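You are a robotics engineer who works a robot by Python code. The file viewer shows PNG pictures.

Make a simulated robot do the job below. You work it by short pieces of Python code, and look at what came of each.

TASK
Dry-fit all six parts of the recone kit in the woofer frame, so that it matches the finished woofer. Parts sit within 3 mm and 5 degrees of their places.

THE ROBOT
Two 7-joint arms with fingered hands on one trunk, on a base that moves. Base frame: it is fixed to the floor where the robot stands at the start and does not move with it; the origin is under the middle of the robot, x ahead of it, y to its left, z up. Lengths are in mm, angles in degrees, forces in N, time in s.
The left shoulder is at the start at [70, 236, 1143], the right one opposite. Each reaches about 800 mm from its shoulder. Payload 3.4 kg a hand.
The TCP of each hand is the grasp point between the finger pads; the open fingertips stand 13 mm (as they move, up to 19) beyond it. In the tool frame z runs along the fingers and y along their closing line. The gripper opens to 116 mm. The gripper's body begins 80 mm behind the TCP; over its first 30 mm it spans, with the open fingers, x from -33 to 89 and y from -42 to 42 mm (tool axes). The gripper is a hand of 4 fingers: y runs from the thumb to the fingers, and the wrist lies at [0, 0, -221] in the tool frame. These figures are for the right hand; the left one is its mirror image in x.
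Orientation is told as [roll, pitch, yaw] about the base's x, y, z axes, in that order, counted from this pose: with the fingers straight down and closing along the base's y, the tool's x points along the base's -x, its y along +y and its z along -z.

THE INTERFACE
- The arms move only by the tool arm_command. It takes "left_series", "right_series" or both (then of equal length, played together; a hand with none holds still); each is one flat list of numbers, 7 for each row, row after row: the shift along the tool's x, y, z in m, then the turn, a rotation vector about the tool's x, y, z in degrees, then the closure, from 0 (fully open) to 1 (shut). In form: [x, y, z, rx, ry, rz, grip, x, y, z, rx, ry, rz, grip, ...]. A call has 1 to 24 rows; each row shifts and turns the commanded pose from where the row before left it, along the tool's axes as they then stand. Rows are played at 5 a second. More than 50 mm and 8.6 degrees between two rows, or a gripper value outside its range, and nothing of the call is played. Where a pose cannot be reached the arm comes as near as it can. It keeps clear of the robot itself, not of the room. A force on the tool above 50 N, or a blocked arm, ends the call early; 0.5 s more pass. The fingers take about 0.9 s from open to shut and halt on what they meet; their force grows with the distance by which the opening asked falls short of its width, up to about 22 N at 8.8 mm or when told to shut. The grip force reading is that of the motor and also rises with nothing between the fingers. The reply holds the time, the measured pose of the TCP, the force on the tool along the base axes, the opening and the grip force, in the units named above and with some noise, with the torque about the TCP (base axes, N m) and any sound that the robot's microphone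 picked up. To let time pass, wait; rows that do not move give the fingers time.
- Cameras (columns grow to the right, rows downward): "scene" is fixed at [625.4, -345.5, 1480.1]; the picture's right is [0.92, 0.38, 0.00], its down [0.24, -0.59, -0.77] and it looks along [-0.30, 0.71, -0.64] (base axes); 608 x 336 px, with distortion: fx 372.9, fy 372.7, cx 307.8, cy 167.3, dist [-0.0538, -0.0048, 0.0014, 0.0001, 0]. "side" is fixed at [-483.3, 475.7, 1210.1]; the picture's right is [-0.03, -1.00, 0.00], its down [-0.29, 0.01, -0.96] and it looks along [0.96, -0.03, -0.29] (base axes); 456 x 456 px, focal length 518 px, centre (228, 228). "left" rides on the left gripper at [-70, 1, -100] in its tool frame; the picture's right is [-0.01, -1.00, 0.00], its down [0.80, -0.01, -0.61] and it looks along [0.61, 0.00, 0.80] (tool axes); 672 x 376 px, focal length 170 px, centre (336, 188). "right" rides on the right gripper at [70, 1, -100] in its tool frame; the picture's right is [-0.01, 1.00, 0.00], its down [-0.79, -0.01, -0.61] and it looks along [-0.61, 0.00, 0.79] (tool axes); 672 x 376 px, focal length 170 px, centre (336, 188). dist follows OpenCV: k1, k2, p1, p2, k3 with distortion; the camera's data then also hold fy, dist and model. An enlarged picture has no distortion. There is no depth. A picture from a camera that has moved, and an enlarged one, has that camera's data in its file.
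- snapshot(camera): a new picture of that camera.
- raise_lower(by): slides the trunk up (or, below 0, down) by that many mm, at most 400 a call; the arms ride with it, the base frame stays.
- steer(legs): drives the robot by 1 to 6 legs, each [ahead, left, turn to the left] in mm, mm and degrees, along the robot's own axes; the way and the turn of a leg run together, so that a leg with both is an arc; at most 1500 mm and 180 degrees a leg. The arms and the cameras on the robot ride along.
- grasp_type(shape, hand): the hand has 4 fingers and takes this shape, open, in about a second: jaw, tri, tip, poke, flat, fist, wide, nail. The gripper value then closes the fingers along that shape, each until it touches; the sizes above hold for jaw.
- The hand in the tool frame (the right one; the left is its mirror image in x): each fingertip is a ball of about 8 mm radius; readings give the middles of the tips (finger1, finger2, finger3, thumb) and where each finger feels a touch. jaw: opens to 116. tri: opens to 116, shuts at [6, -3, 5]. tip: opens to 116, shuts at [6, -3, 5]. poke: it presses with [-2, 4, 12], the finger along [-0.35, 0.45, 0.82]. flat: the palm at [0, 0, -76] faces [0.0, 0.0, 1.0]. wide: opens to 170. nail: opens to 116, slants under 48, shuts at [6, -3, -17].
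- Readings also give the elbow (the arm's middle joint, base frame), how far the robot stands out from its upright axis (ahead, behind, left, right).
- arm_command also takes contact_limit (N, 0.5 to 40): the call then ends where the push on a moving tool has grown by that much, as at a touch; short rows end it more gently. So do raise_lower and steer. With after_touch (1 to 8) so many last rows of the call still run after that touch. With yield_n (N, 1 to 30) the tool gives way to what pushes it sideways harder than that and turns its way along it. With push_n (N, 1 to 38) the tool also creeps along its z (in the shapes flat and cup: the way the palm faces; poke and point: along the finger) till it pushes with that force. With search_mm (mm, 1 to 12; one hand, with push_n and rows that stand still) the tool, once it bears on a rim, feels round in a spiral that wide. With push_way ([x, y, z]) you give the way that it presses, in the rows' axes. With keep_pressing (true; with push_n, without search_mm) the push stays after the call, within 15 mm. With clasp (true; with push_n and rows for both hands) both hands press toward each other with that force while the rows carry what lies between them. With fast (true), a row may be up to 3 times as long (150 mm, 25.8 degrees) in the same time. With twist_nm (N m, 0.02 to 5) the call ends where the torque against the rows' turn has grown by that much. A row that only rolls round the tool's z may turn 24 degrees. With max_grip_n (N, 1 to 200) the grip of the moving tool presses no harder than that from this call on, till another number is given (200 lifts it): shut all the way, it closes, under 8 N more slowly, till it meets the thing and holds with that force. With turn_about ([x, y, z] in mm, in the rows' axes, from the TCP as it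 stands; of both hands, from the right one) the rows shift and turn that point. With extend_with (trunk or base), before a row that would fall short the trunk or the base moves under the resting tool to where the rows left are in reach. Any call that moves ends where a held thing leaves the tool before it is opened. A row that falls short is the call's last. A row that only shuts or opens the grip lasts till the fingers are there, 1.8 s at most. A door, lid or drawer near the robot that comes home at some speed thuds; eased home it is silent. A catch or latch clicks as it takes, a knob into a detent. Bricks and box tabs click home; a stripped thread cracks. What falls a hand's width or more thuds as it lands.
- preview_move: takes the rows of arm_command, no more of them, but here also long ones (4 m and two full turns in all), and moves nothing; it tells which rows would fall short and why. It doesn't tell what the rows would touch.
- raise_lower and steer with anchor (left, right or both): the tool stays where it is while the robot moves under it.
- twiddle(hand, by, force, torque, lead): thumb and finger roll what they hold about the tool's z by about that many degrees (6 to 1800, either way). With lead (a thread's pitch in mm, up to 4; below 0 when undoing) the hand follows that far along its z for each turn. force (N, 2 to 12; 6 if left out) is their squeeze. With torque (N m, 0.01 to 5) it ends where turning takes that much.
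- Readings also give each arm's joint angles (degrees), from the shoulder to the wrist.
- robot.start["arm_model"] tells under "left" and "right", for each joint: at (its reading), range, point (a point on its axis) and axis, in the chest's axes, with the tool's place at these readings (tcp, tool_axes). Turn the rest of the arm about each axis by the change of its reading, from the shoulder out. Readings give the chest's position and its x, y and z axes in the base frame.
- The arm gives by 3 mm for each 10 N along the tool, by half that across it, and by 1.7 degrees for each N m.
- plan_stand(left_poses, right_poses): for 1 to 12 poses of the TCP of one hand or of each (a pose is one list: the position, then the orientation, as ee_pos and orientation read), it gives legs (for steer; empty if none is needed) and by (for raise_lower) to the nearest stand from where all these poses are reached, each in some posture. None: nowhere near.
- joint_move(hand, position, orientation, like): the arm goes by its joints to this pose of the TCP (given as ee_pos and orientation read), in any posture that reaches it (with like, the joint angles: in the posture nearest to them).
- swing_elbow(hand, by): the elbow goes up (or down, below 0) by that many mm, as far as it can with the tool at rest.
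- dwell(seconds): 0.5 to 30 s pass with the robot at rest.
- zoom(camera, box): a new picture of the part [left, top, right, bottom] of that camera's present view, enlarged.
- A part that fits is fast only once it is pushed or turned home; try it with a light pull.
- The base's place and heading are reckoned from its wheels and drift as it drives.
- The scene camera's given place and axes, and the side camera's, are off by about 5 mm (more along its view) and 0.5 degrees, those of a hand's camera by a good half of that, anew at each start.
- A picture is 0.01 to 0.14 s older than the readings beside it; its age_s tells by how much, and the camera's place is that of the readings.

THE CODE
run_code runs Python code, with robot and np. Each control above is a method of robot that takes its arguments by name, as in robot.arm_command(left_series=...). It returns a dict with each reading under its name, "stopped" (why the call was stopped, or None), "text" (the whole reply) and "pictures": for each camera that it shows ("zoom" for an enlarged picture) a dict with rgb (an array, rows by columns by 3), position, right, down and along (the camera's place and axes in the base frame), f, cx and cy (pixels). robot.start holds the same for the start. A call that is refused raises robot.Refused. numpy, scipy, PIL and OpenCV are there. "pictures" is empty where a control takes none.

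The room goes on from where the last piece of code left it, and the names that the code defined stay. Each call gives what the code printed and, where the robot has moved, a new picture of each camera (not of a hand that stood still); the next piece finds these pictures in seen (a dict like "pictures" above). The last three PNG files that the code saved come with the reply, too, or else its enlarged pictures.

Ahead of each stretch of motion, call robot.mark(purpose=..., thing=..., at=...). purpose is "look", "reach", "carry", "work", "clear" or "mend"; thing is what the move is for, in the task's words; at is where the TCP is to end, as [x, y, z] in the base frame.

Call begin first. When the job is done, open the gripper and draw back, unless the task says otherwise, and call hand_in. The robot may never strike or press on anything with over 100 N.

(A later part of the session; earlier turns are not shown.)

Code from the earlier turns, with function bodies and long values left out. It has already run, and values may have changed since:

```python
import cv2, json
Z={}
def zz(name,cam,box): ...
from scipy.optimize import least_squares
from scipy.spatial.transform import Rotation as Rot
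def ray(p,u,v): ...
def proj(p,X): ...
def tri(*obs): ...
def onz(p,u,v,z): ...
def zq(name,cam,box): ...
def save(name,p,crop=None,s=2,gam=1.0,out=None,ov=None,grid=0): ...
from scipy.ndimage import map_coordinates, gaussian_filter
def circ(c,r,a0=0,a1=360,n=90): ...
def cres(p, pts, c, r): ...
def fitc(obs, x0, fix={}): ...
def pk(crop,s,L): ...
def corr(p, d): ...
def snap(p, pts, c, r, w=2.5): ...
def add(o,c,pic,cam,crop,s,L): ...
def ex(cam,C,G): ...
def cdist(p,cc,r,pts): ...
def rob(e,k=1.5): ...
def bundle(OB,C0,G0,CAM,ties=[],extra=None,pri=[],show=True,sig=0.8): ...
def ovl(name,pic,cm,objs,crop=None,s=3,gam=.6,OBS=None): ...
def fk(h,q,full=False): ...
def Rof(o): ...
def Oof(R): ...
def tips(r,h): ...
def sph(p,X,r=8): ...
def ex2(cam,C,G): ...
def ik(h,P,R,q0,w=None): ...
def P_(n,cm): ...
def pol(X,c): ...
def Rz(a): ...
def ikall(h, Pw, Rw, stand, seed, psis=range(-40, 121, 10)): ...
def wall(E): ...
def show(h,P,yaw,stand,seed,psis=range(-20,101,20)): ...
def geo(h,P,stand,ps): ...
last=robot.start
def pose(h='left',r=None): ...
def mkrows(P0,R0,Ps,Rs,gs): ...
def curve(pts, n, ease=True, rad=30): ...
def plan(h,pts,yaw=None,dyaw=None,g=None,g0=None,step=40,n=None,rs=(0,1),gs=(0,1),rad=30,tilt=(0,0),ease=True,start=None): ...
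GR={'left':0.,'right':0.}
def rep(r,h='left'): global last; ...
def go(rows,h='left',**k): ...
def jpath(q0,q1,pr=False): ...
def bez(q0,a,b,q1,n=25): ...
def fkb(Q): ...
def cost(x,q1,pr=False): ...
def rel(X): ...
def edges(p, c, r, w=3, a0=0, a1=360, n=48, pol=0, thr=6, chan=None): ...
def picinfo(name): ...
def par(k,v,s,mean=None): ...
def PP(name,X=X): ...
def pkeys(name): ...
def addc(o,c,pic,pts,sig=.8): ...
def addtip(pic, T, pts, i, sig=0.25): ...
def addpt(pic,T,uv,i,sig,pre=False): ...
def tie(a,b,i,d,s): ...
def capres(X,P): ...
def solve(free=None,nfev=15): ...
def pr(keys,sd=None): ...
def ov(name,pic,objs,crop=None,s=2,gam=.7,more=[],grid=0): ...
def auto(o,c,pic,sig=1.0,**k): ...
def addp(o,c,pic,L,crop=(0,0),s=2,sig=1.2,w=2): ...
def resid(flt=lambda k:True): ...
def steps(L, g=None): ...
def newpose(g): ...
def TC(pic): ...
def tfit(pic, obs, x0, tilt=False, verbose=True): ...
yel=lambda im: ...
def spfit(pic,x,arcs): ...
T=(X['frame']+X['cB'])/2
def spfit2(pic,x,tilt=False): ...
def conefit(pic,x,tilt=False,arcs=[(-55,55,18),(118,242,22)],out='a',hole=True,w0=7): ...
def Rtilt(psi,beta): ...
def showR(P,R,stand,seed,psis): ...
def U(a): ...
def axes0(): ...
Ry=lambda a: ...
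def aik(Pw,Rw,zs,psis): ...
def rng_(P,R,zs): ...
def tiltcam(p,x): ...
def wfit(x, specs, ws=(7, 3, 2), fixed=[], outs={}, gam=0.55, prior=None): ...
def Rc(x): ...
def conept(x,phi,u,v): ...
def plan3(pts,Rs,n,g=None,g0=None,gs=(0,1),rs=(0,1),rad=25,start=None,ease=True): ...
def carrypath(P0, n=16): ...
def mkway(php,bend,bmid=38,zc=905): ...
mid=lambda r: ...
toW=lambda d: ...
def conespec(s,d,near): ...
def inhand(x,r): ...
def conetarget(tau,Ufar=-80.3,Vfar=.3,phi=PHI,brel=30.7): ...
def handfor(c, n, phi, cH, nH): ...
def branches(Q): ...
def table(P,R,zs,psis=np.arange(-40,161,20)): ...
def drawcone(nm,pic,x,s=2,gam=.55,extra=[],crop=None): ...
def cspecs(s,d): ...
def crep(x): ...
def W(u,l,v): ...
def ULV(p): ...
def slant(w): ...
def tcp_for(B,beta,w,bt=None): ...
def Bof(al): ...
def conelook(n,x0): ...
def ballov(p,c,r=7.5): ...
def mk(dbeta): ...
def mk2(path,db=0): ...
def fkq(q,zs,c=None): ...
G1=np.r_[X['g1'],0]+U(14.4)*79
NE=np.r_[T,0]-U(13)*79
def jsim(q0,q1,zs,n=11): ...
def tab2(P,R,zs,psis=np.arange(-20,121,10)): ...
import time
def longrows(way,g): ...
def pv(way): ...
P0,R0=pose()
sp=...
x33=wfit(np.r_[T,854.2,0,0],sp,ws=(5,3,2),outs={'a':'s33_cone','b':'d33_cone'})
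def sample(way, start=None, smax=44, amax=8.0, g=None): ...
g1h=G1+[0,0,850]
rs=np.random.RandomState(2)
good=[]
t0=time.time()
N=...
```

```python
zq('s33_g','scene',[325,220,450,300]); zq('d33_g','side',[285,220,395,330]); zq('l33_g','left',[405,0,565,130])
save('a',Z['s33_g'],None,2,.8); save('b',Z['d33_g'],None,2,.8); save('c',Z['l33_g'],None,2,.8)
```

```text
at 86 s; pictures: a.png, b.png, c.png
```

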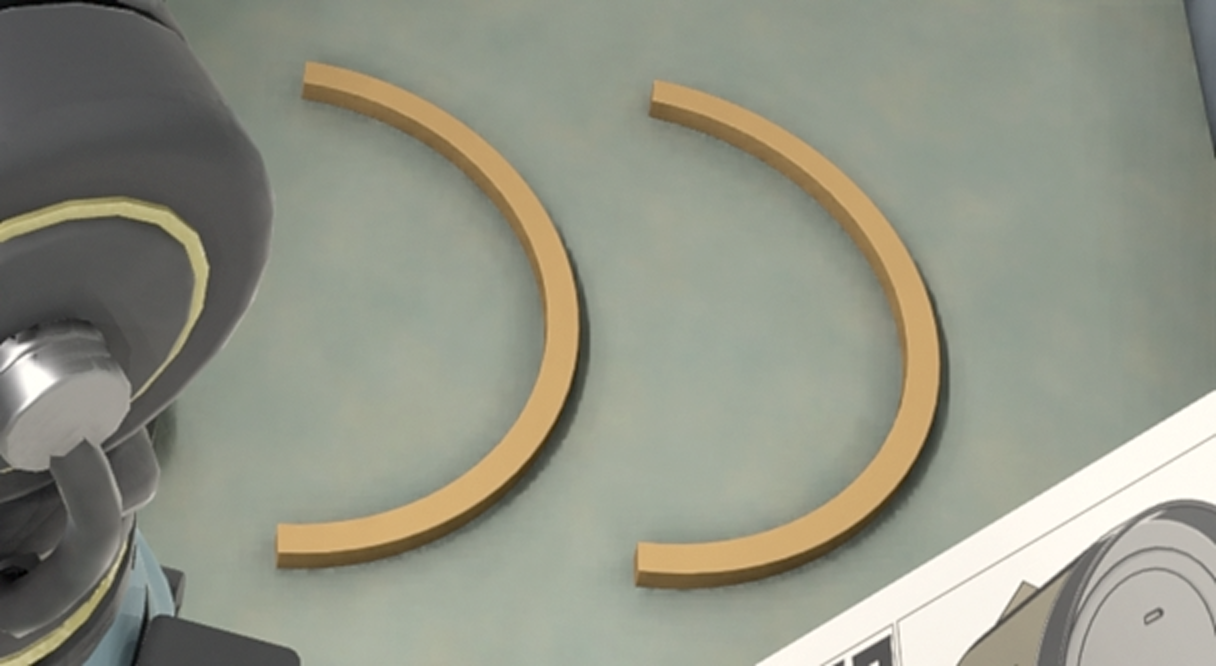

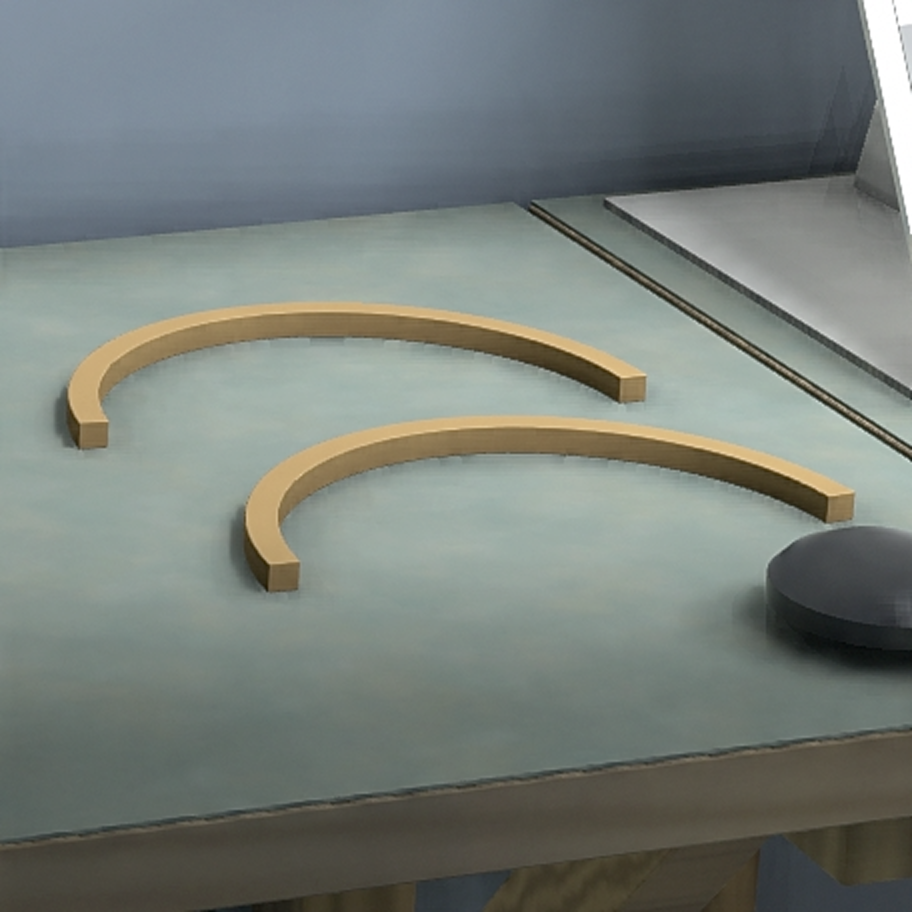

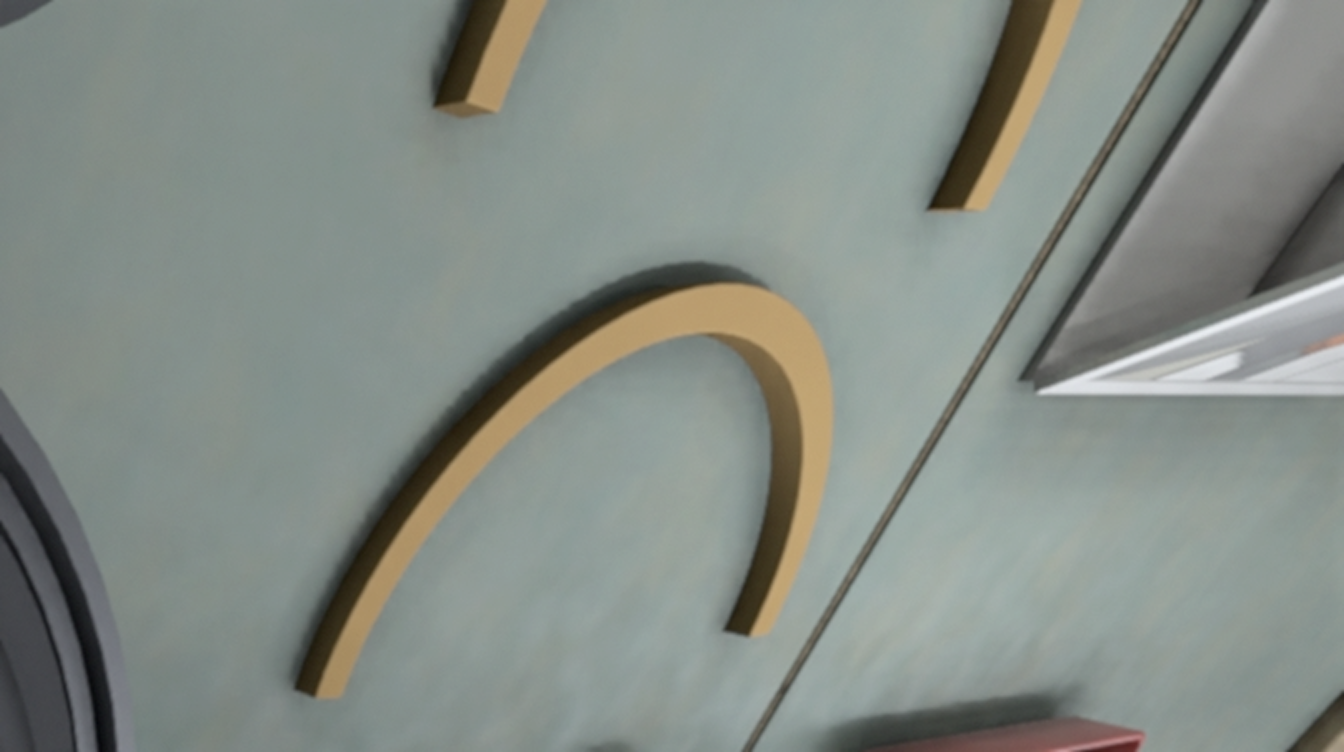

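```python
GS=dict(ri=74.75,ro=83.13,H=7.3,h=87.0)
def gR(x): return Rot.from_rotvec([np.radians(x[4]),np.radians(x[5]),0]).as_matrix()@Rz(x[3])
def gmodel(S,n=60):
    # local: origin at the arc's centre on its underside, +x to the arc's middle
    ri,ro,H,h=S['ri'],S['ro'],S['H'],S['h']; a=np.radians(np.linspace(-h,h,n)); c,s=np.cos(a),np.sin(a)
    A=[np.stack([r*c,r*s,np.full(n,z)],1) for r,z in((ri,0),(ri,H),(ro,H),(ro,0))]
    pts=[];tan=[];wt=[]
    for k in range(4): pts.append(A[k][1:-1]); tan.append(np.stack([-s,c,0*s],1)[1:-1]); wt.append(np.ones(n-2))
    for e in(0,-1):
        for k in range(4):
            p,q=A[k][e],A[(k+1)%4][e]; f=np.array([.25,.42,.58,.75])[:,None]
            pts.append(p*(1-f)+q*f); tan.append(np.tile((q-p)/np.linalg.norm(q-p),(4,1))); wt.append(np.full(4,2.))
    return A,np.concatenate(pts),np.concatenate(tan),np.concatenate(wt)
def gobs(p,img,x,S,w,thr=12):
    A,M,Tn,wt=gmodel(S); R=gR(x); Hh,Ww=img.shape; ss=3
    def pj(v):
        v=v@R.T+x[:3]; u=proj(p,v); u[(v-p['position'])@p['along']<15]=np.nan; return u
    mask=np.zeros((Hh*ss,Ww*ss),np.uint8); PA=[pj(a) for a in A]
    quads=[[PA[k][i],PA[k][i+1],PA[(k+1)%4][i+1],PA[(k+1)%4][i]] for k in range(4) for i in range(len(PA[0])-1)]+[[PA[k][e] for k in range(4)] for e in(0,-1)]
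    for q in quads:
        q=np.array(q)
        if np.isfinite(q).all() and abs(q).max()<5000: cv2.fillConvexPoly(mask,np.round((q*ss-.5)*16).astype(np.int32),1,shift=4)
    u=pj(M); t=pj(M+.2*Tn)-u; t/=np.linalg.norm(t,axis=1)[:,None]; nn=np.c_[t[:,1],-t[:,0]]
    out=[]; s=np.arange(-w-1.5,w+1.51,.1)
    for i in range(len(M)):
        if not(w+4<u[i,0]<Ww-w-4 and w+4<u[i,1]<Hh-w-4): continue
        m=lambda d:mask[int((u[i,1]+d*nn[i,1])*ss),int((u[i,0]+d*nn[i,0])*ss)]
        a,b=m(-.8),m(.8)
        if a==b: continue
        n_=nn[i] if a else -nn[i]
        xy=u[i][None]+s[:,None]*n_-.5; pr_=map_coordinates(img,[xy[:,1],xy[:,0]],order=1)
        d=pr_[:-30]-pr_[30:]; sm=(s[:-30]+s[30:])/2; ok=pr_[30:]<.45*pr_[:-30]+2
        d=np.where(ok,d,-99); j=d.argmax()
        if d[j]<thr or j in(0,len(d)-1): continue
        seg=pr_[j:j+31]; half=(seg[0]+seg[-1])/2; k=np.argmax(seg<half)
        out.append((i,*(u[i]+n_*(s[j+k]-.05)),*n_))
    return np.array(out).reshape(-1,5)
def gfit(x,pics,free=(0,1,2,3,4,5),S=None,fs=(),ws=(6,4,2.5,2),outs={},cams=None,prior=None,quiet=False):
    x=np.array(x,float); S=dict(S or GS); cams=cams or {k:PP(k) for k in pics}; free=list(free)
    imgs={k:gaussian_filter(Z[k]['rgb'][...,0].astype(float)-Z[k]['rgb'][...,2],.6) for k in pics}
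    for w in ws:
        O={k:gobs(cams[k],imgs[k],x,S,w) for k in pics}
        def un(v):
            y=x.copy(); y[free]=v[:len(free)]; S2=dict(S); S2.update(dict(zip(fs,v[len(free):]))); return y,S2
        def res(v,split=False):
            y,S2=un(v); _,M,_,wt=gmodel(S2); Mw=M@gR(y).T+y[:3]; e=[]
            for k,o in O.items():
                i=o[:,0].astype(int); d=((proj(cams[k],Mw[i])-o[:,1:3])*o[:,3:5]).sum(1); e.append(d if split else rob(d,.7)*wt[i])
            return e if split else np.concatenate(e+([prior(y)] if prior else []))
        s=least_squares(res,np.r_[x[free],[S[k] for k in fs]]); e=res(s.x,True); x,S=un(s.x)
    if not quiet: print('gasket',x.round(2).tolist(),{k:round(S[k],2) for k in fs},[(k,len(d),round(float(np.sqrt(np.mean(d**2))),2) if len(d) else None) for k,d in zip(O,e)])
    for nm,k in outs.items():
        _,M,_,_=gmodel(S); save(nm,Z[k],None,2,.7,ov=[(proj(cams[k],M@gR(x).T+x[:3])-.5,(0,255,0)),(O[k][:,1:3]-.5,(255,0,0))])
    return (x,S) if fs else x
xg1=[515.7,169.7,782.1,14.4,0,0]; xg2=[607.4,200,782.1,10.4,0,0]
for k in ('s33_g','d33_g','l33_g'):
    gfit(xg1,[k],free=(0,1,3),fs=('h',),ws=(9,6,4,2.5,2))
    if k[0]!='l': gfit(xg2,[k],free=(0,1,3),fs=('h',),ws=(9,6,4,2.5,2))
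xg1,S1=gfit(xg1,['s33_g','d33_g'],free=(0,1,2,3),fs=('h','H','ri','ro'),outs={'a':'s33_g','b':'d33_g'})
xg2,S2=gfit(xg2,['s33_g','d33_g'],free=(0,1,2,3),fs=('h','H','ri','ro'))
gfit(xg1,['l33_g'],S=S1,ws=(14,9,6,4,2.5),outs={'c':'l33_g'})
```

```text
gasket [515.66, 169.96, 782.1, 14.21, 0.0, 0.0] {'h': np.float64(86.48)} [('s33_g', 143, 0.33)]
gasket [607.64, 200.9, 782.1, 10.4, 0.0, 0.0] {'h': np.float64(86.37)} [('s33_g', 137, 0.31)]
gasket [511.65, 172.43, 782.1, 14.4, 0.0, 0.0] {'h': np.float64(86.28)} [('d33_g', 129, 0.26)]
gasket [603.99, 203.32, 782.1, 10.5, 0.0, 0.0] {'h': np.float64(86.23)} [('d33_g', 130, 0.28)]
gasket [514.73, 169.22, 782.1, 14.24, 0.0, 0.0] {'h': np.float64(86.43)} [('l33_g', 122, 0.58)]
gasket [515.46, 171.29, 780.42, 14.24, 0.0, 0.0] {'h': np.float64(86.5), 'H': np.float64(7.53), 'ri': np.float64(75.05), 'ro': np.float64(83.1)} [('s33_g', 143, 0.37), ('d33_g', 129, 0.22)]
gasket [607.57, 202.25, 780.57, 10.4, 0.0, 0.0] {'h': np.float64(86.32), 'H': np.float64(7.55), 'ri': np.float64(75.14), 'ro': np.float64(83.17)} [('s33_g', 136, 0.42), ('d33_g', 130, 0.27)]
gasket [514.79, 167.89, 781.34, 14.32, -0.43, 0.2] {} [('l33_g', 124, 0.43)]
at 86 s; pictures: a.png, b.png, c.png
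```

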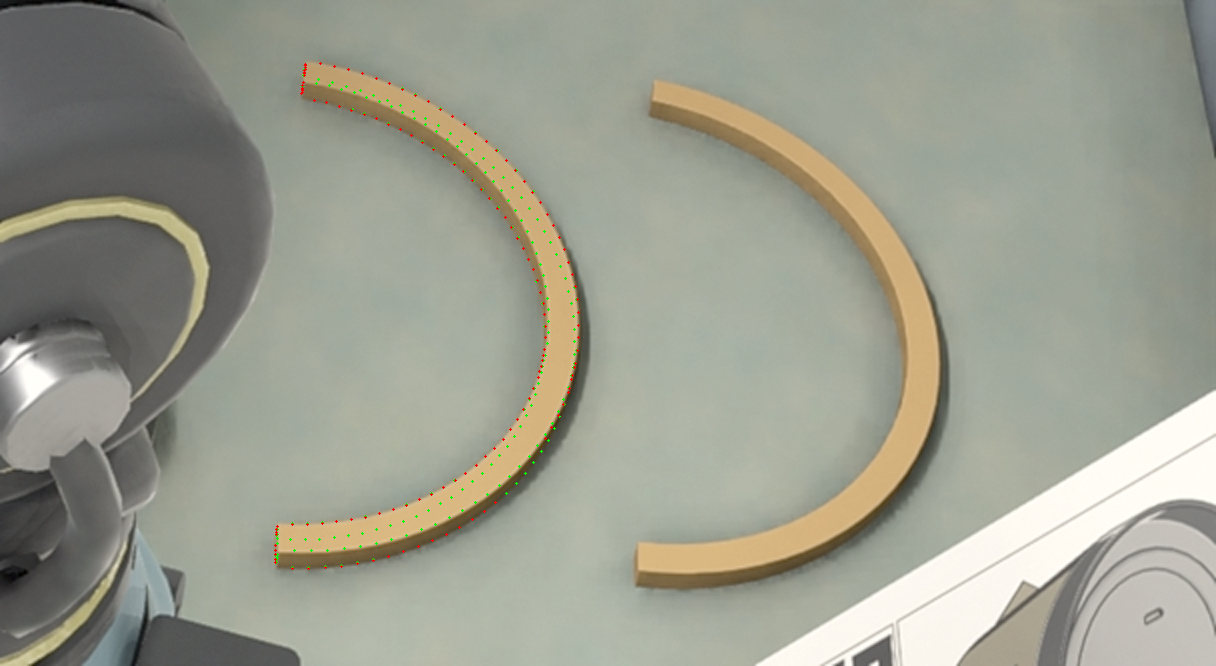

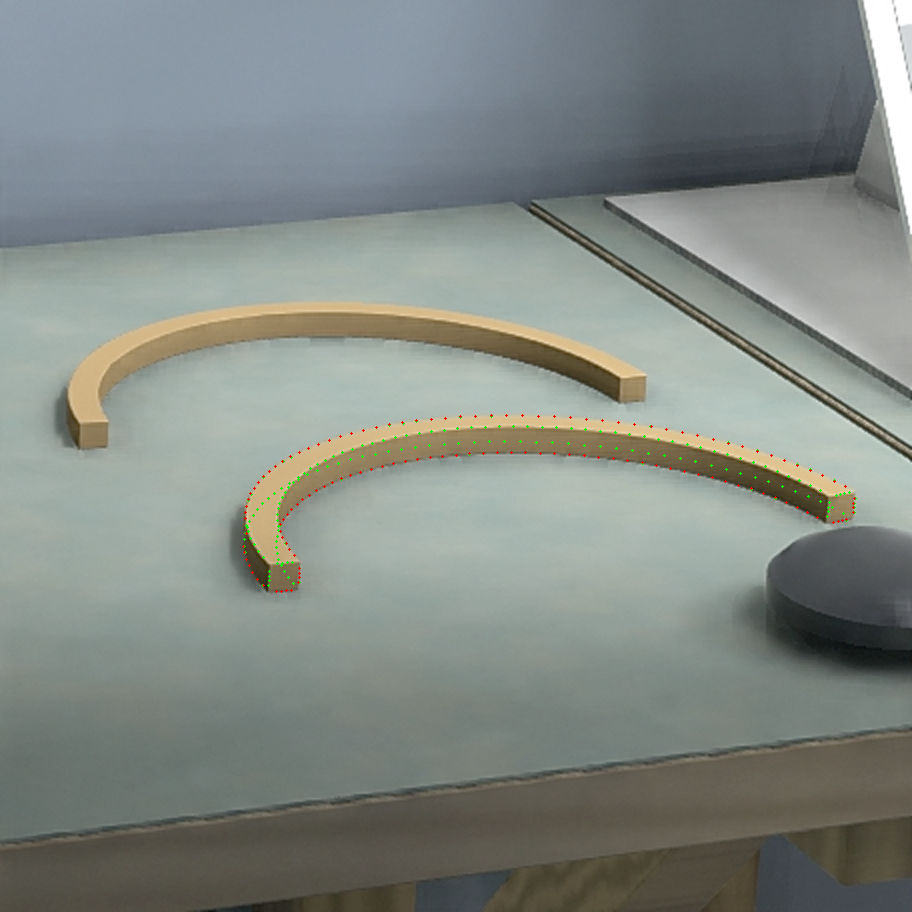

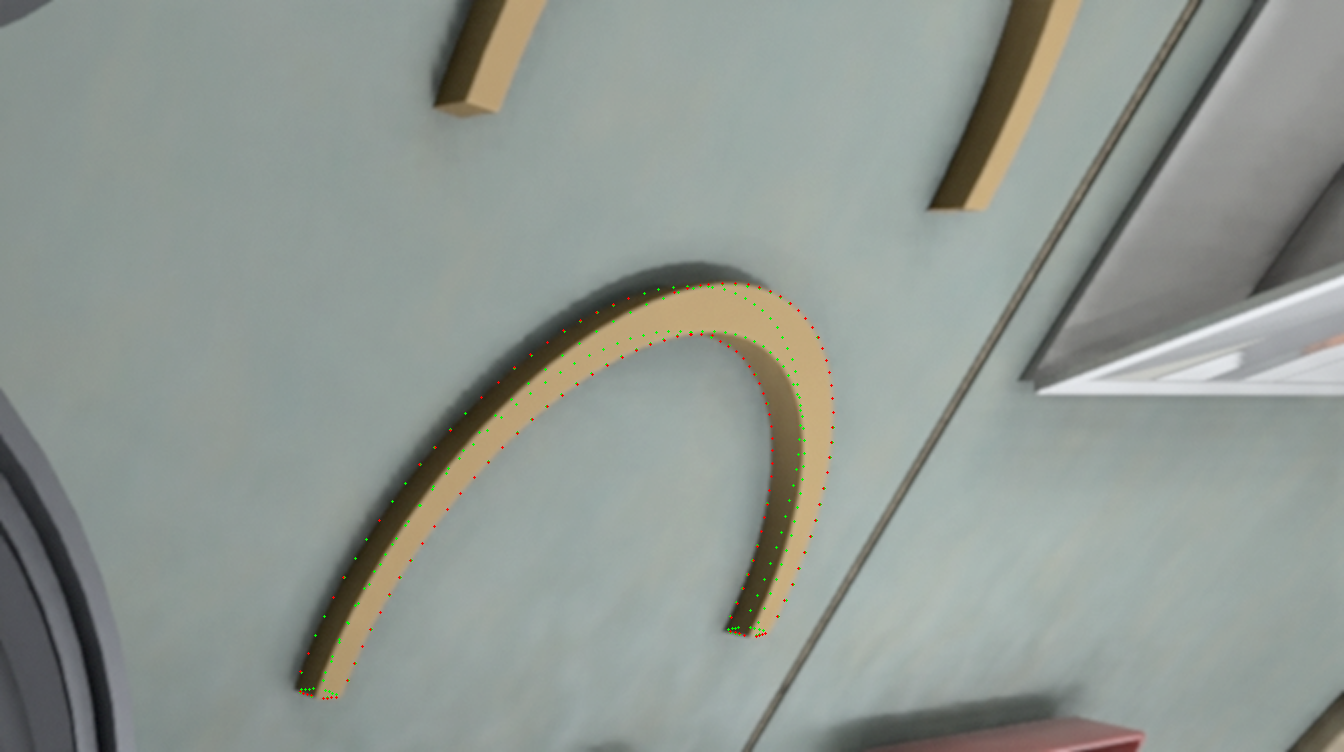

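```python
GS=dict(ri=75.0,ro=83.1,H=7.5,h=86.4)
xg1=np.array([515.4,169.9,782.1,14.25,0,0]); xg2=np.array([607.5,200.8,782.1,10.4,0,0])
G1=np.r_[xg1[:2],0]+U(xg1[3])*78.2; g1h=G1+[0,0,835]
base=[([446,470,915],[-19,-4,18]),([420,560,930],[-16,-27,35]),([495,400,930],[2,-5,68]),([575,235,895],[0,0,98]),(g1h,[0,0,104.25])]
rows,Kk=sample(base); print(len(Kk)); print(Kk.round(0))
t=robot.preview_move(left_series=rows)['text']; print(t[:200])
ok=0
for i in range(12):
    w=[(np.array(a,float)+rs.normal(0,4,3),np.array(b,float)+rs.normal(0,1.5,3)) for a,b in base[:-1]]+base[-1:]
    ok+=robot.preview_move(left_series=sample(w)[0])['text'].startswith('every')
print('robust',ok,'/12')
```

```text
17
[[455. 432. 893. -20.  -1.  15.]
 [446. 469. 911. -19.  -5.  19.]
 [438. 498. 919. -18. -11.  23.]
 [431. 522. 924. -17. -17.  28.]
 [430. 531. 927. -15. -21.  34.]
 [437. 522. 929. -13. -21.  41.]
 [447. 502. 930. -10. -19.  47.]
 [459. 477. 930.  -7. -16.  52.]
 [472. 448. 929.  -4. -12.  58.]
 [487. 417. 927.  -1.  -9.  64.]
 [504. 381. 923.   0.  -6.  71.]
 [523. 343. 917.   1.  -3.  78.]
 [541. 304. 910.   1.  -2.  85.]
 [559. 267. 899.   0.  -1.  92.]
 [576. 231. 882.   0.  -0.  98.]
 [587. 202. 852.   0.   0. 103.]
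 [591. 189. 835.   0.   0. 104.]]
every row is in reach
left fingertips at the last pose, as now bent (base frame): [[566.0, 203.0, 830.0], [575.0, 167.0, 830.0], [618.0, 178.0, 830.0], [608.0, 213.0, 832.0]]
robust 12 /12
at 86 s; pictures: scene, side
```

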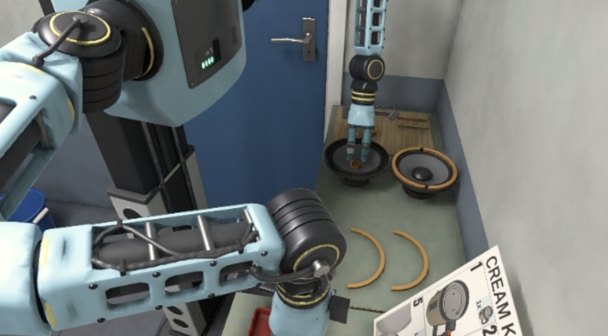

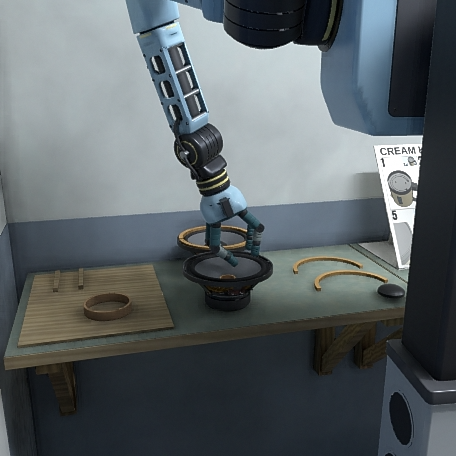

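```python
P0,R0=pose()
ext=[(G1+[0,0,773],[0,0,104.25]),(G1+[0,0,860],[0,0,104.25]),([490,320,885],[0,0,14]),(NE+[0,0,880],[0,0,-77]),(NE+[0,0,850],[0,0,-77])]
rows_ext=mkrows(Kk[-1,:3],Rof(Kk[-1,3:]),[np.array(e[0],float) for e in ext],[Rof(e[1]) for e in ext],[GR['left']]*5)
t=robot.preview_move(left_series=rows+rows_ext)['text']; print(t[:400])
if t.startswith('every'):
    robot.mark(purpose='reach',thing='gasket half',at=[float(v) for v in G1+[0,0,775]])
    r34=go(rows)
```

```text
every row is in reach
left fingertips at the last pose, as now bent (base frame): [[401.0, 409.0, 846.0], [393.0, 446.0, 846.0], [350.0, 436.0, 846.0], [358.0, 400.0, 847.0]]
t 90.1 stopped None | pos [593.0, 190.3, 835.4] [-0.3, -0.4, 104.3] F [-0.1, -0.3, 0.0] T [0.01, 0.04, -0.01] w 27.9 gf 0.0
   tips [[-18.7, 21.7, 5.5], [19.0, 22.3, 5.3], [18.6, -22.0, 5.0], [-18.0, -21.9, 4.6]] q [41.7, 0.8, -62.8, 62.8, -143.6, 85.6, 61.4] elbow [372.0, 400.4, 1101.6] wall 454 chest [132.1, 160.8, 1298.5]
    ["left joints allow a turn about the tool's z of: [240.0, -120.0]"]
at 90 s; pictures: scene, left, side
```

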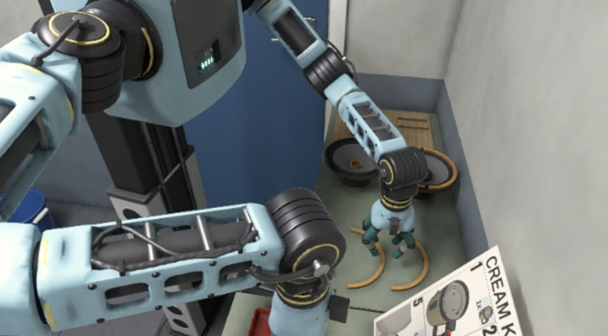

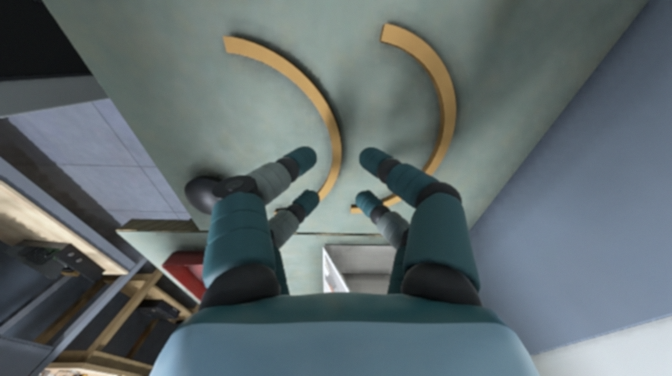

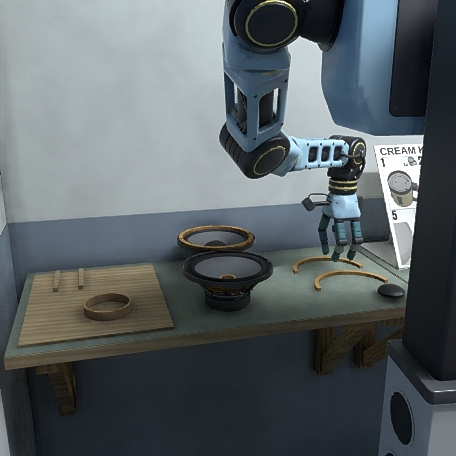

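```python
zq('l34_g','left',[200,10,480,230]); newpose('l34')
x=gfit(xg1,['l34_g'],ws=(9,6,4,2.5),outs={'a':'l34_g'}); x=gfit(xg1,['l34_g'],free=(0,1,3),ws=(9,6,4,2.5))
x=gfit(xg2,['l34_g'],ws=(9,6,4,2.5)); x=gfit(xg2,['l34_g'],free=(0,1,3),ws=(9,6,4,2.5))
r35=rep(robot.grasp_type(shape='nail',hand='left')); GR['left']=0.
P0,R0=pose()
for g in (0.5,0.6,0.7,0.8,0.9,1.0):
    print(g,robot.preview_move(left_series=[0,0,0,0,0,0,g])['text'])
```

```text
gasket [514.85, 170.48, 781.74, 14.28, 0.06, -0.93] {} [('l34_g', 116, 0.64)]
gasket [514.82, 170.44, 782.1, 14.17, 0.0, 0.0] {} [('l34_g', 115, 0.65)]
gasket [606.98, 201.51, 782.45, 10.21, -0.11, 0.34] {} [('l34_g', 100, 0.28)]
gasket [606.99, 201.52, 782.1, 10.2, 0.0, 0.0] {} [('l34_g', 100, 0.31)]
t 91.0 stopped None | pos [592.9, 190.3, 835.1] [-0.1, -0.3, 104.3] F [0.8, 0.0, 0.0] T [-0.02, 0.02, -0.03] w 114.6 gf 0.1
   tips [[-18.7, 63.9, 5.5], [19.1, 63.4, 4.7], [18.1, -63.7, 5.3], [-18.0, -65.0, 4.7]] q [41.7, 0.9, -62.8, 62.9, -143.6, 85.5, 61.4] elbow [372.0, 398.8, 1098.9] wall 455 chest [132.1, 160.5, 1298.5]
0.5 every row is in reach
left fingertips at the last pose, as now bent (base frame): [[525.0, 193.0, 830.0], [534.0, 156.0, 830.0], [658.0, 188.0, 831.0], [650.0, 224.0, 831.0]]
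0.6 every row is in reach
left fingertips at the last pose, as now bent (base frame): [[525.0, 193.0, 830.0], [534.0, 156.0, 830.0], [658.0, 188.0, 831.0], [650.0, 224.0, 831.0]]
0.7 every row is in reach
left fingertips at the last pose, as now bent (base frame): [[525.0, 193.0, 830.0], [534.0, 156.0, 830.0], [658.0, 188.0, 831.0], [650.0, 224.0, 831.0]]
0.8 every row is in reach
left fingertips at the last pose, as now bent (base frame): [[525.0, 193.0, 830.0], [534.0, 156.0, 830.0], [658.0, 188.0, 831.0], [650.0, 224.0, 831.0]]
0.9 every row is in reach
left fingertips at the last pose, as now bent (base frame): [[525.0, 193.0, 830.0], [534.0, 156.0, 830.0], [658.0, 188.0, 831.0], [650.0, 224.0, 831.0]]
1.0 every row is in reach
left fingertips at the last pose, as now bent (base frame): [[525.0, 193.0, 830.0], [534.0, 156.0, 830.0], [658.0, 188.0, 831.0], [650.0, 224.0, 831.0]]
at 91 s; pictures: scene, left, side, a.png
```

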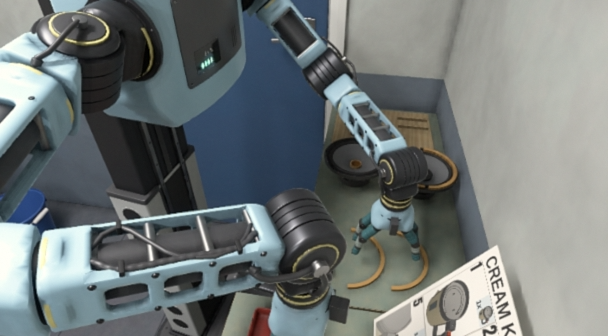

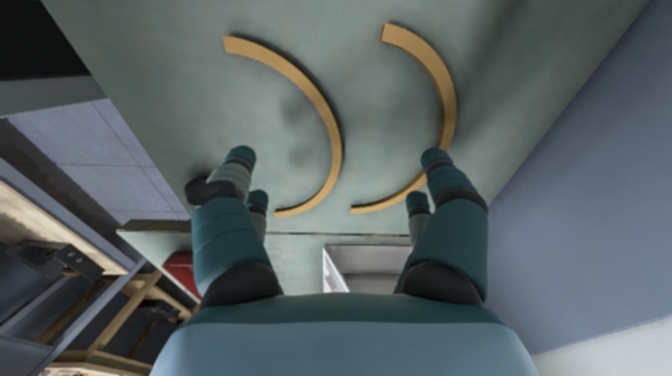

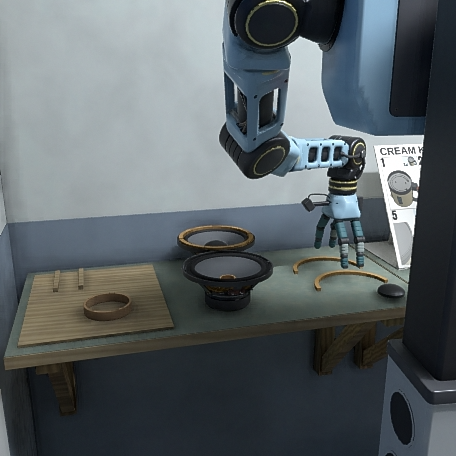

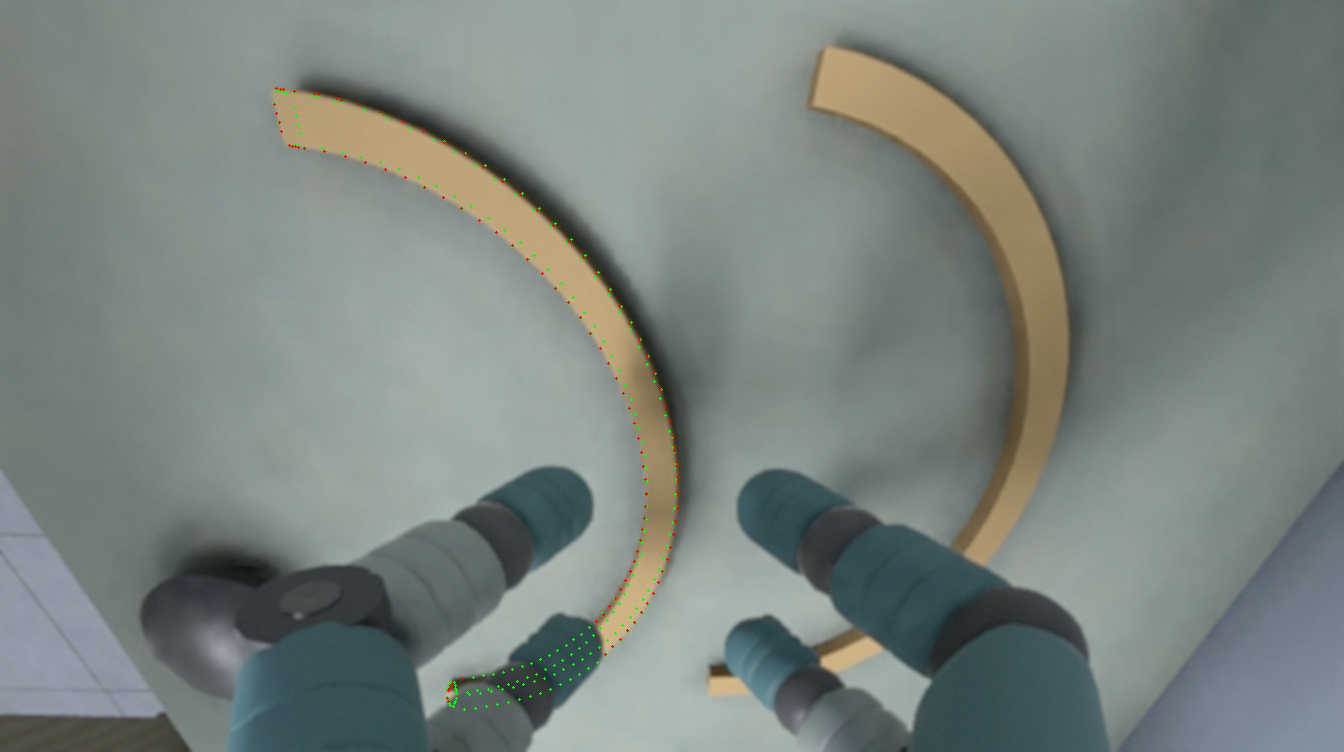

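```python
xg1=np.array([514.85,170.4,782.1,14.2,0,0]); xg2=np.array([607.0,201.4,782.1,10.25,0,0])
tgt=np.r_[xg1[:2],808]+U(14.2)*76.9
rows=plan('left',[tgt],yaw=104.2,g=0.81,n=5,gs=(0,.9))
r36=go(rows)
zq('l36_g','left',[200,10,480,230]); newpose('l36'); zq('d36_g','side',[305,225,385,305]); zq('s36_g','scene',[345,222,435,282])
save('a',Z['l36_g'],None,2,.7); save('b',Z['d36_g'],None,2,.7); save('c',Z['s36_g'],None,2,.7)
```

```text
t 92.7 stopped None | pos [587.9, 189.3, 808.1] [-0.2, 0.1, 104.3] F [0.1, 0.8, -0.5] T [0.0, -0.01, -0.02] w 24.8 gf 0.6
   tips [[-19.1, 22.2, -17.6], [18.8, 22.3, -16.2], [19.0, -21.1, -17.2], [-18.8, -20.0, -16.6]] q [40.4, -0.3, -63.9, 58.4, -144.2, 80.9, 60.5] elbow [369.5, 389.4, 1100.3] wall 464 chest [132.1, 160.5, 1298.5]
    ["left joints allow a turn about the tool's z of: [240.0, -120.0]"]
at 93 s; pictures: scene, left, side, a.png, b.png, c.png
```

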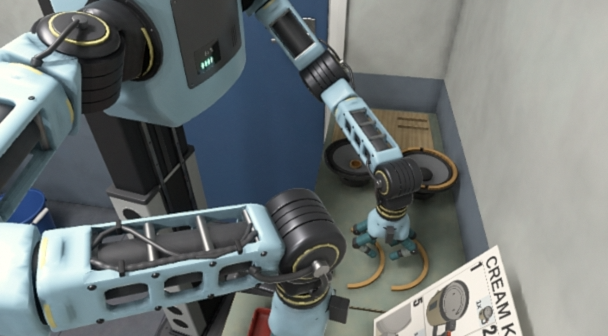

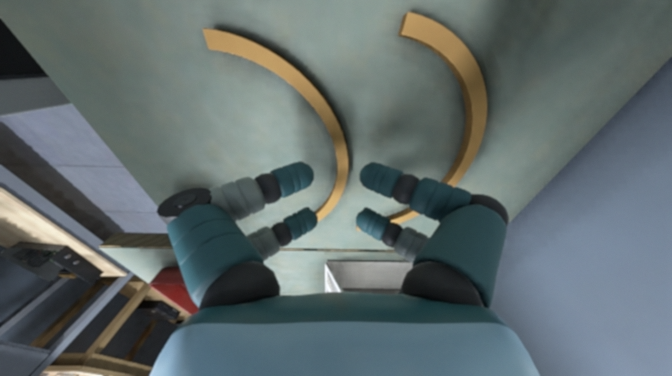

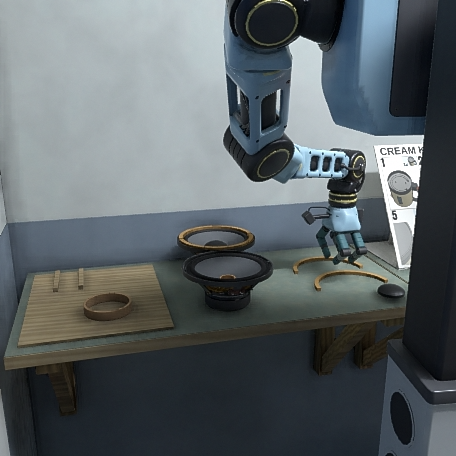

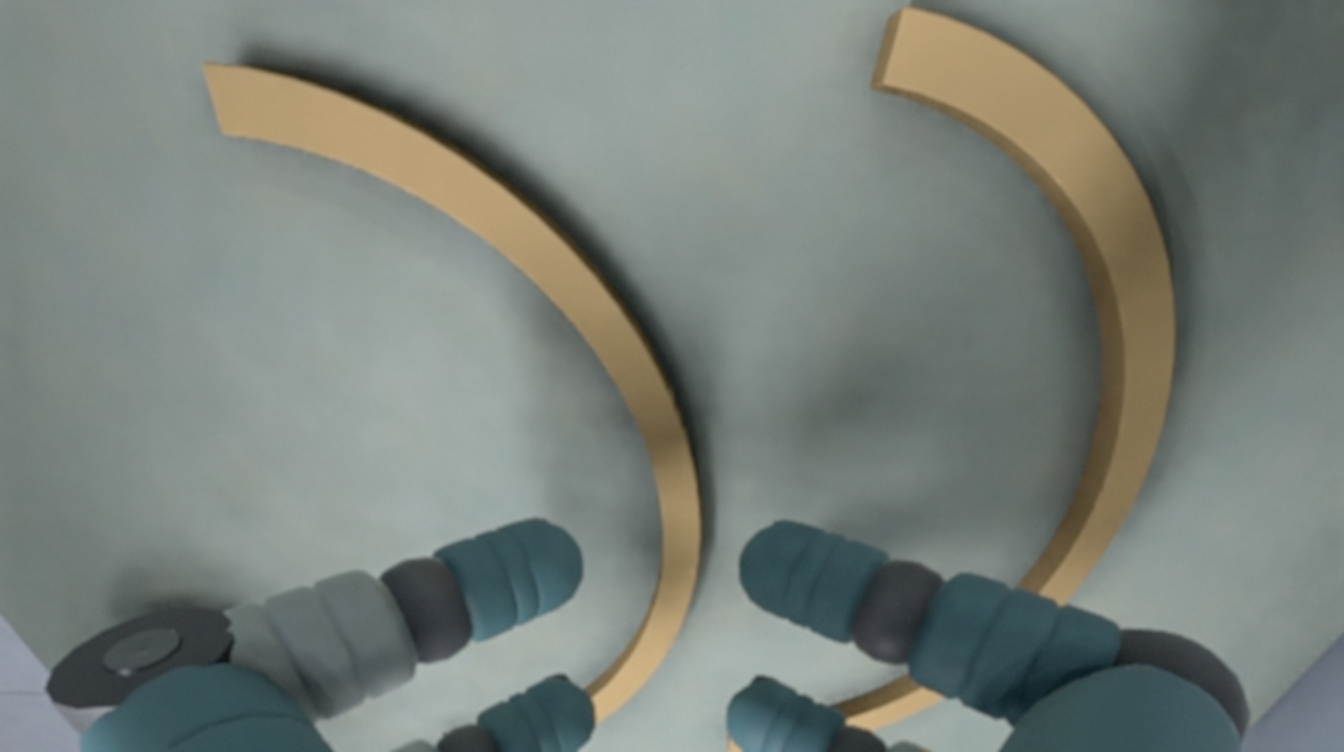

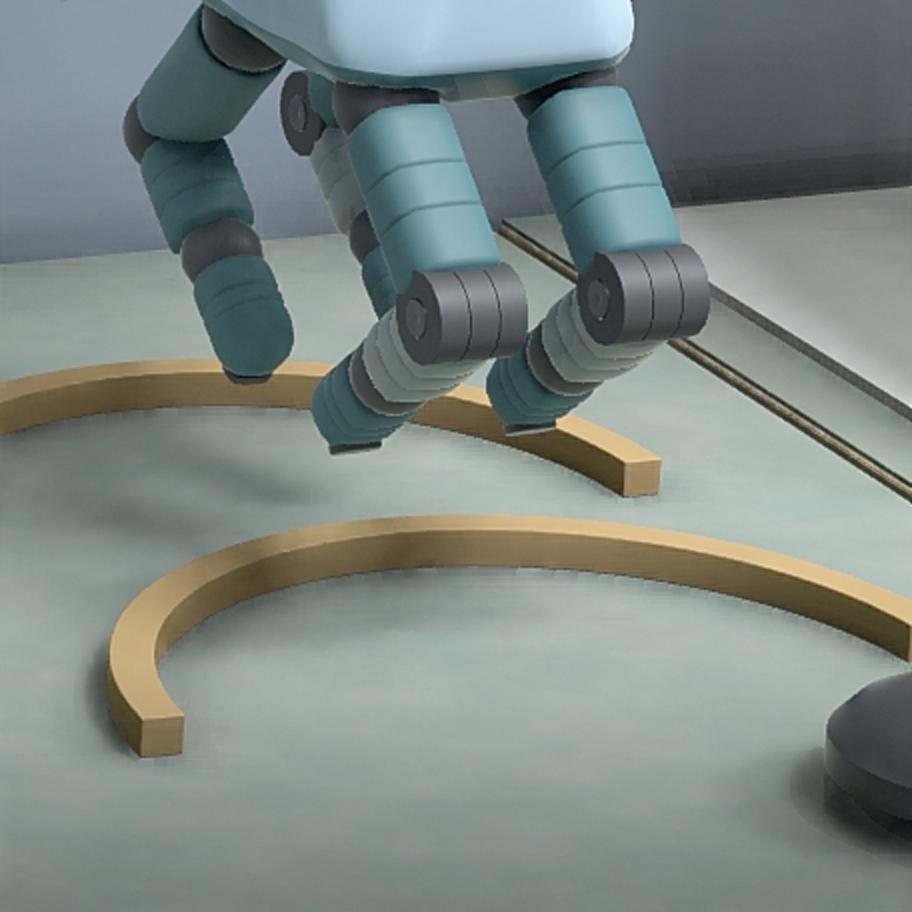

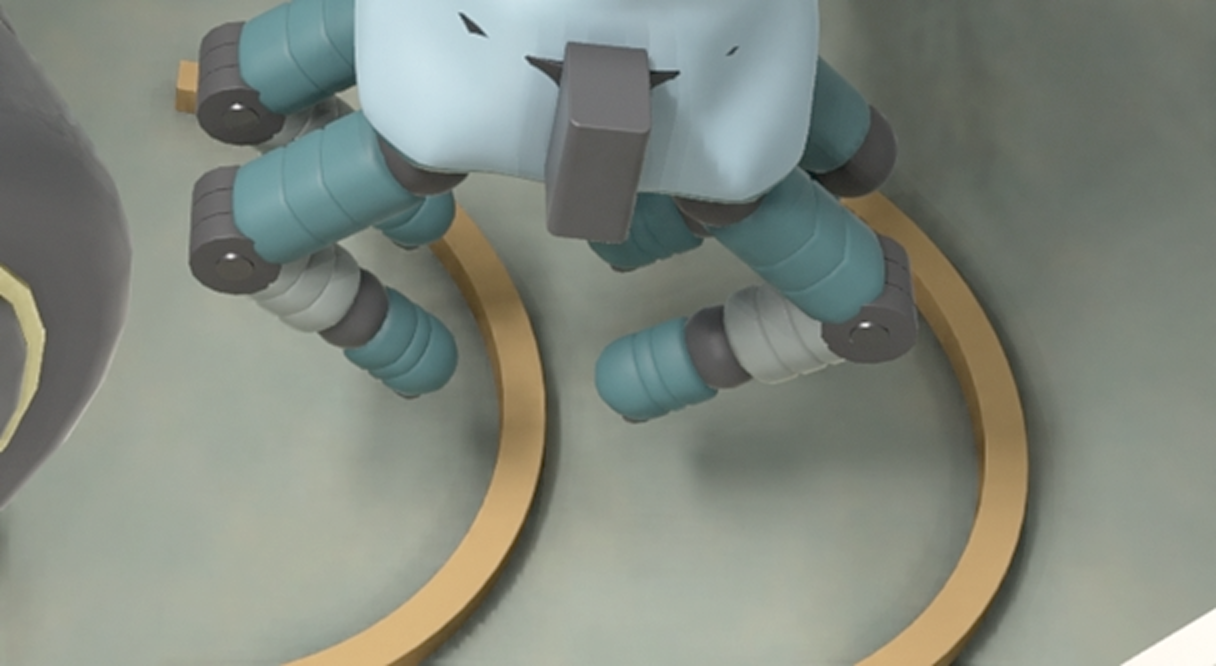

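```python
xa=gfit(xg1,['l36_g'],ws=(9,6,4,2.5)); xa=gfit(xg1,['l36_g'],free=(0,1,3),ws=(9,6,4,2.5))
xb=gfit(xg2,['l36_g'],free=(0,1,3),ws=(9,6,4,2.5))
P0,R0=pose(); tl=np.array(last['left_fingertips']); print(tl.mean(0))
tgt=np.r_[xa[:2],0]+U(xa[3])*76.8; d=tgt-P0; d[2]=0
d-=R0[:,1]*0.5*np.array([1,1,0]); print('shift',d)
rows=steps([list(d*.6+[0,0,-9]),list(d*.4+[0,0,-13]),[0,0,-7]],g=[.82,.84,.85])
r37=go(rows)
rows=steps([[0,0,-2]]*5)
r38=go(rows,contact_limit=2.5)
zq('l38_g','left',[200,10,480,260]); newpose('l38'); zq('d38_g','side',[320,255,365,300]); zq('s38_g','scene',[360,245,410,277])
save('a',Z['l38_g'],None,2,.7); save('b',Z['d38_g'],None,2,.7); save('c',Z['s38_g'],None,2,.7)
```

```text
gasket [515.07, 170.8, 784.37, 12.65, -0.14, 2.54] {} [('l36_g', 108, 0.71)]
gasket [515.08, 170.78, 782.1, 13.51, 0.0, 0.0] {} [('l36_g', 107, 0.78)]
gasket [606.39, 201.69, 782.1, 9.88, 0.0, 0.0] {} [('l36_g', 81, 0.45)]
[ -0.03   0.85 -16.9 ]
shift [ 2.34 -0.46  0.  ]
t 93.9 stopped None | pos [589.9, 187.8, 778.9] [-0.1, 0.1, 104.3] F [0.9, 0.0, 0.5] T [0.03, 0.0, 0.0] w 17.6 gf 0.1
   tips [[-19.9, 16.5, -17.9], [19.1, 16.3, -18.3], [18.8, -15.4, -17.7], [-20.1, -15.4, -17.7]] q [40.5, -3.8, -64.6, 48.9, -144.3, 75.0, 57.9] elbow [366.9, 375.1, 1101.3] wall 477 chest [132.1, 160.4, 1298.5]
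    ["left joints allow a turn about the tool's z of: [240.0, -120.0]"]
t 95.7 stopped stopped in row 5 (left hand): the force on the tool changed by as much as was asked; the commanded pose now lies on the row's line, as far along as the tool got | pos [590.4, 187.1, 771.3] [-0.2, 0.1, 104.3] F [0.8, 0.2, 0.5] T [-0.02, -0.03, 0.02] w 17.5 gf 0.2
   tips [[-18.9, 17.2, -17.5], [19.3, 16.8, -18.3], [18.8, -17.5, -17.8], [-18.6, -17.0, -18.0]] q [40.6, -4.9, -64.9, 46.2, -144.3, 73.4, 57.2] elbow [366.6, 368.8, 1102.8] wall 483 chest [132.1, 160.5, 1298.5]
    ["left joints allow a turn about the tool's z of: [240.0, -120.0]", "stopped in row 5 (left hand): the force on the tool changed by as much as was asked; the commanded pose now lies on the row's line, as far along as the tool got"]
at 96 s; pictures: scene, left, side, a.png, b.png, c.png
```

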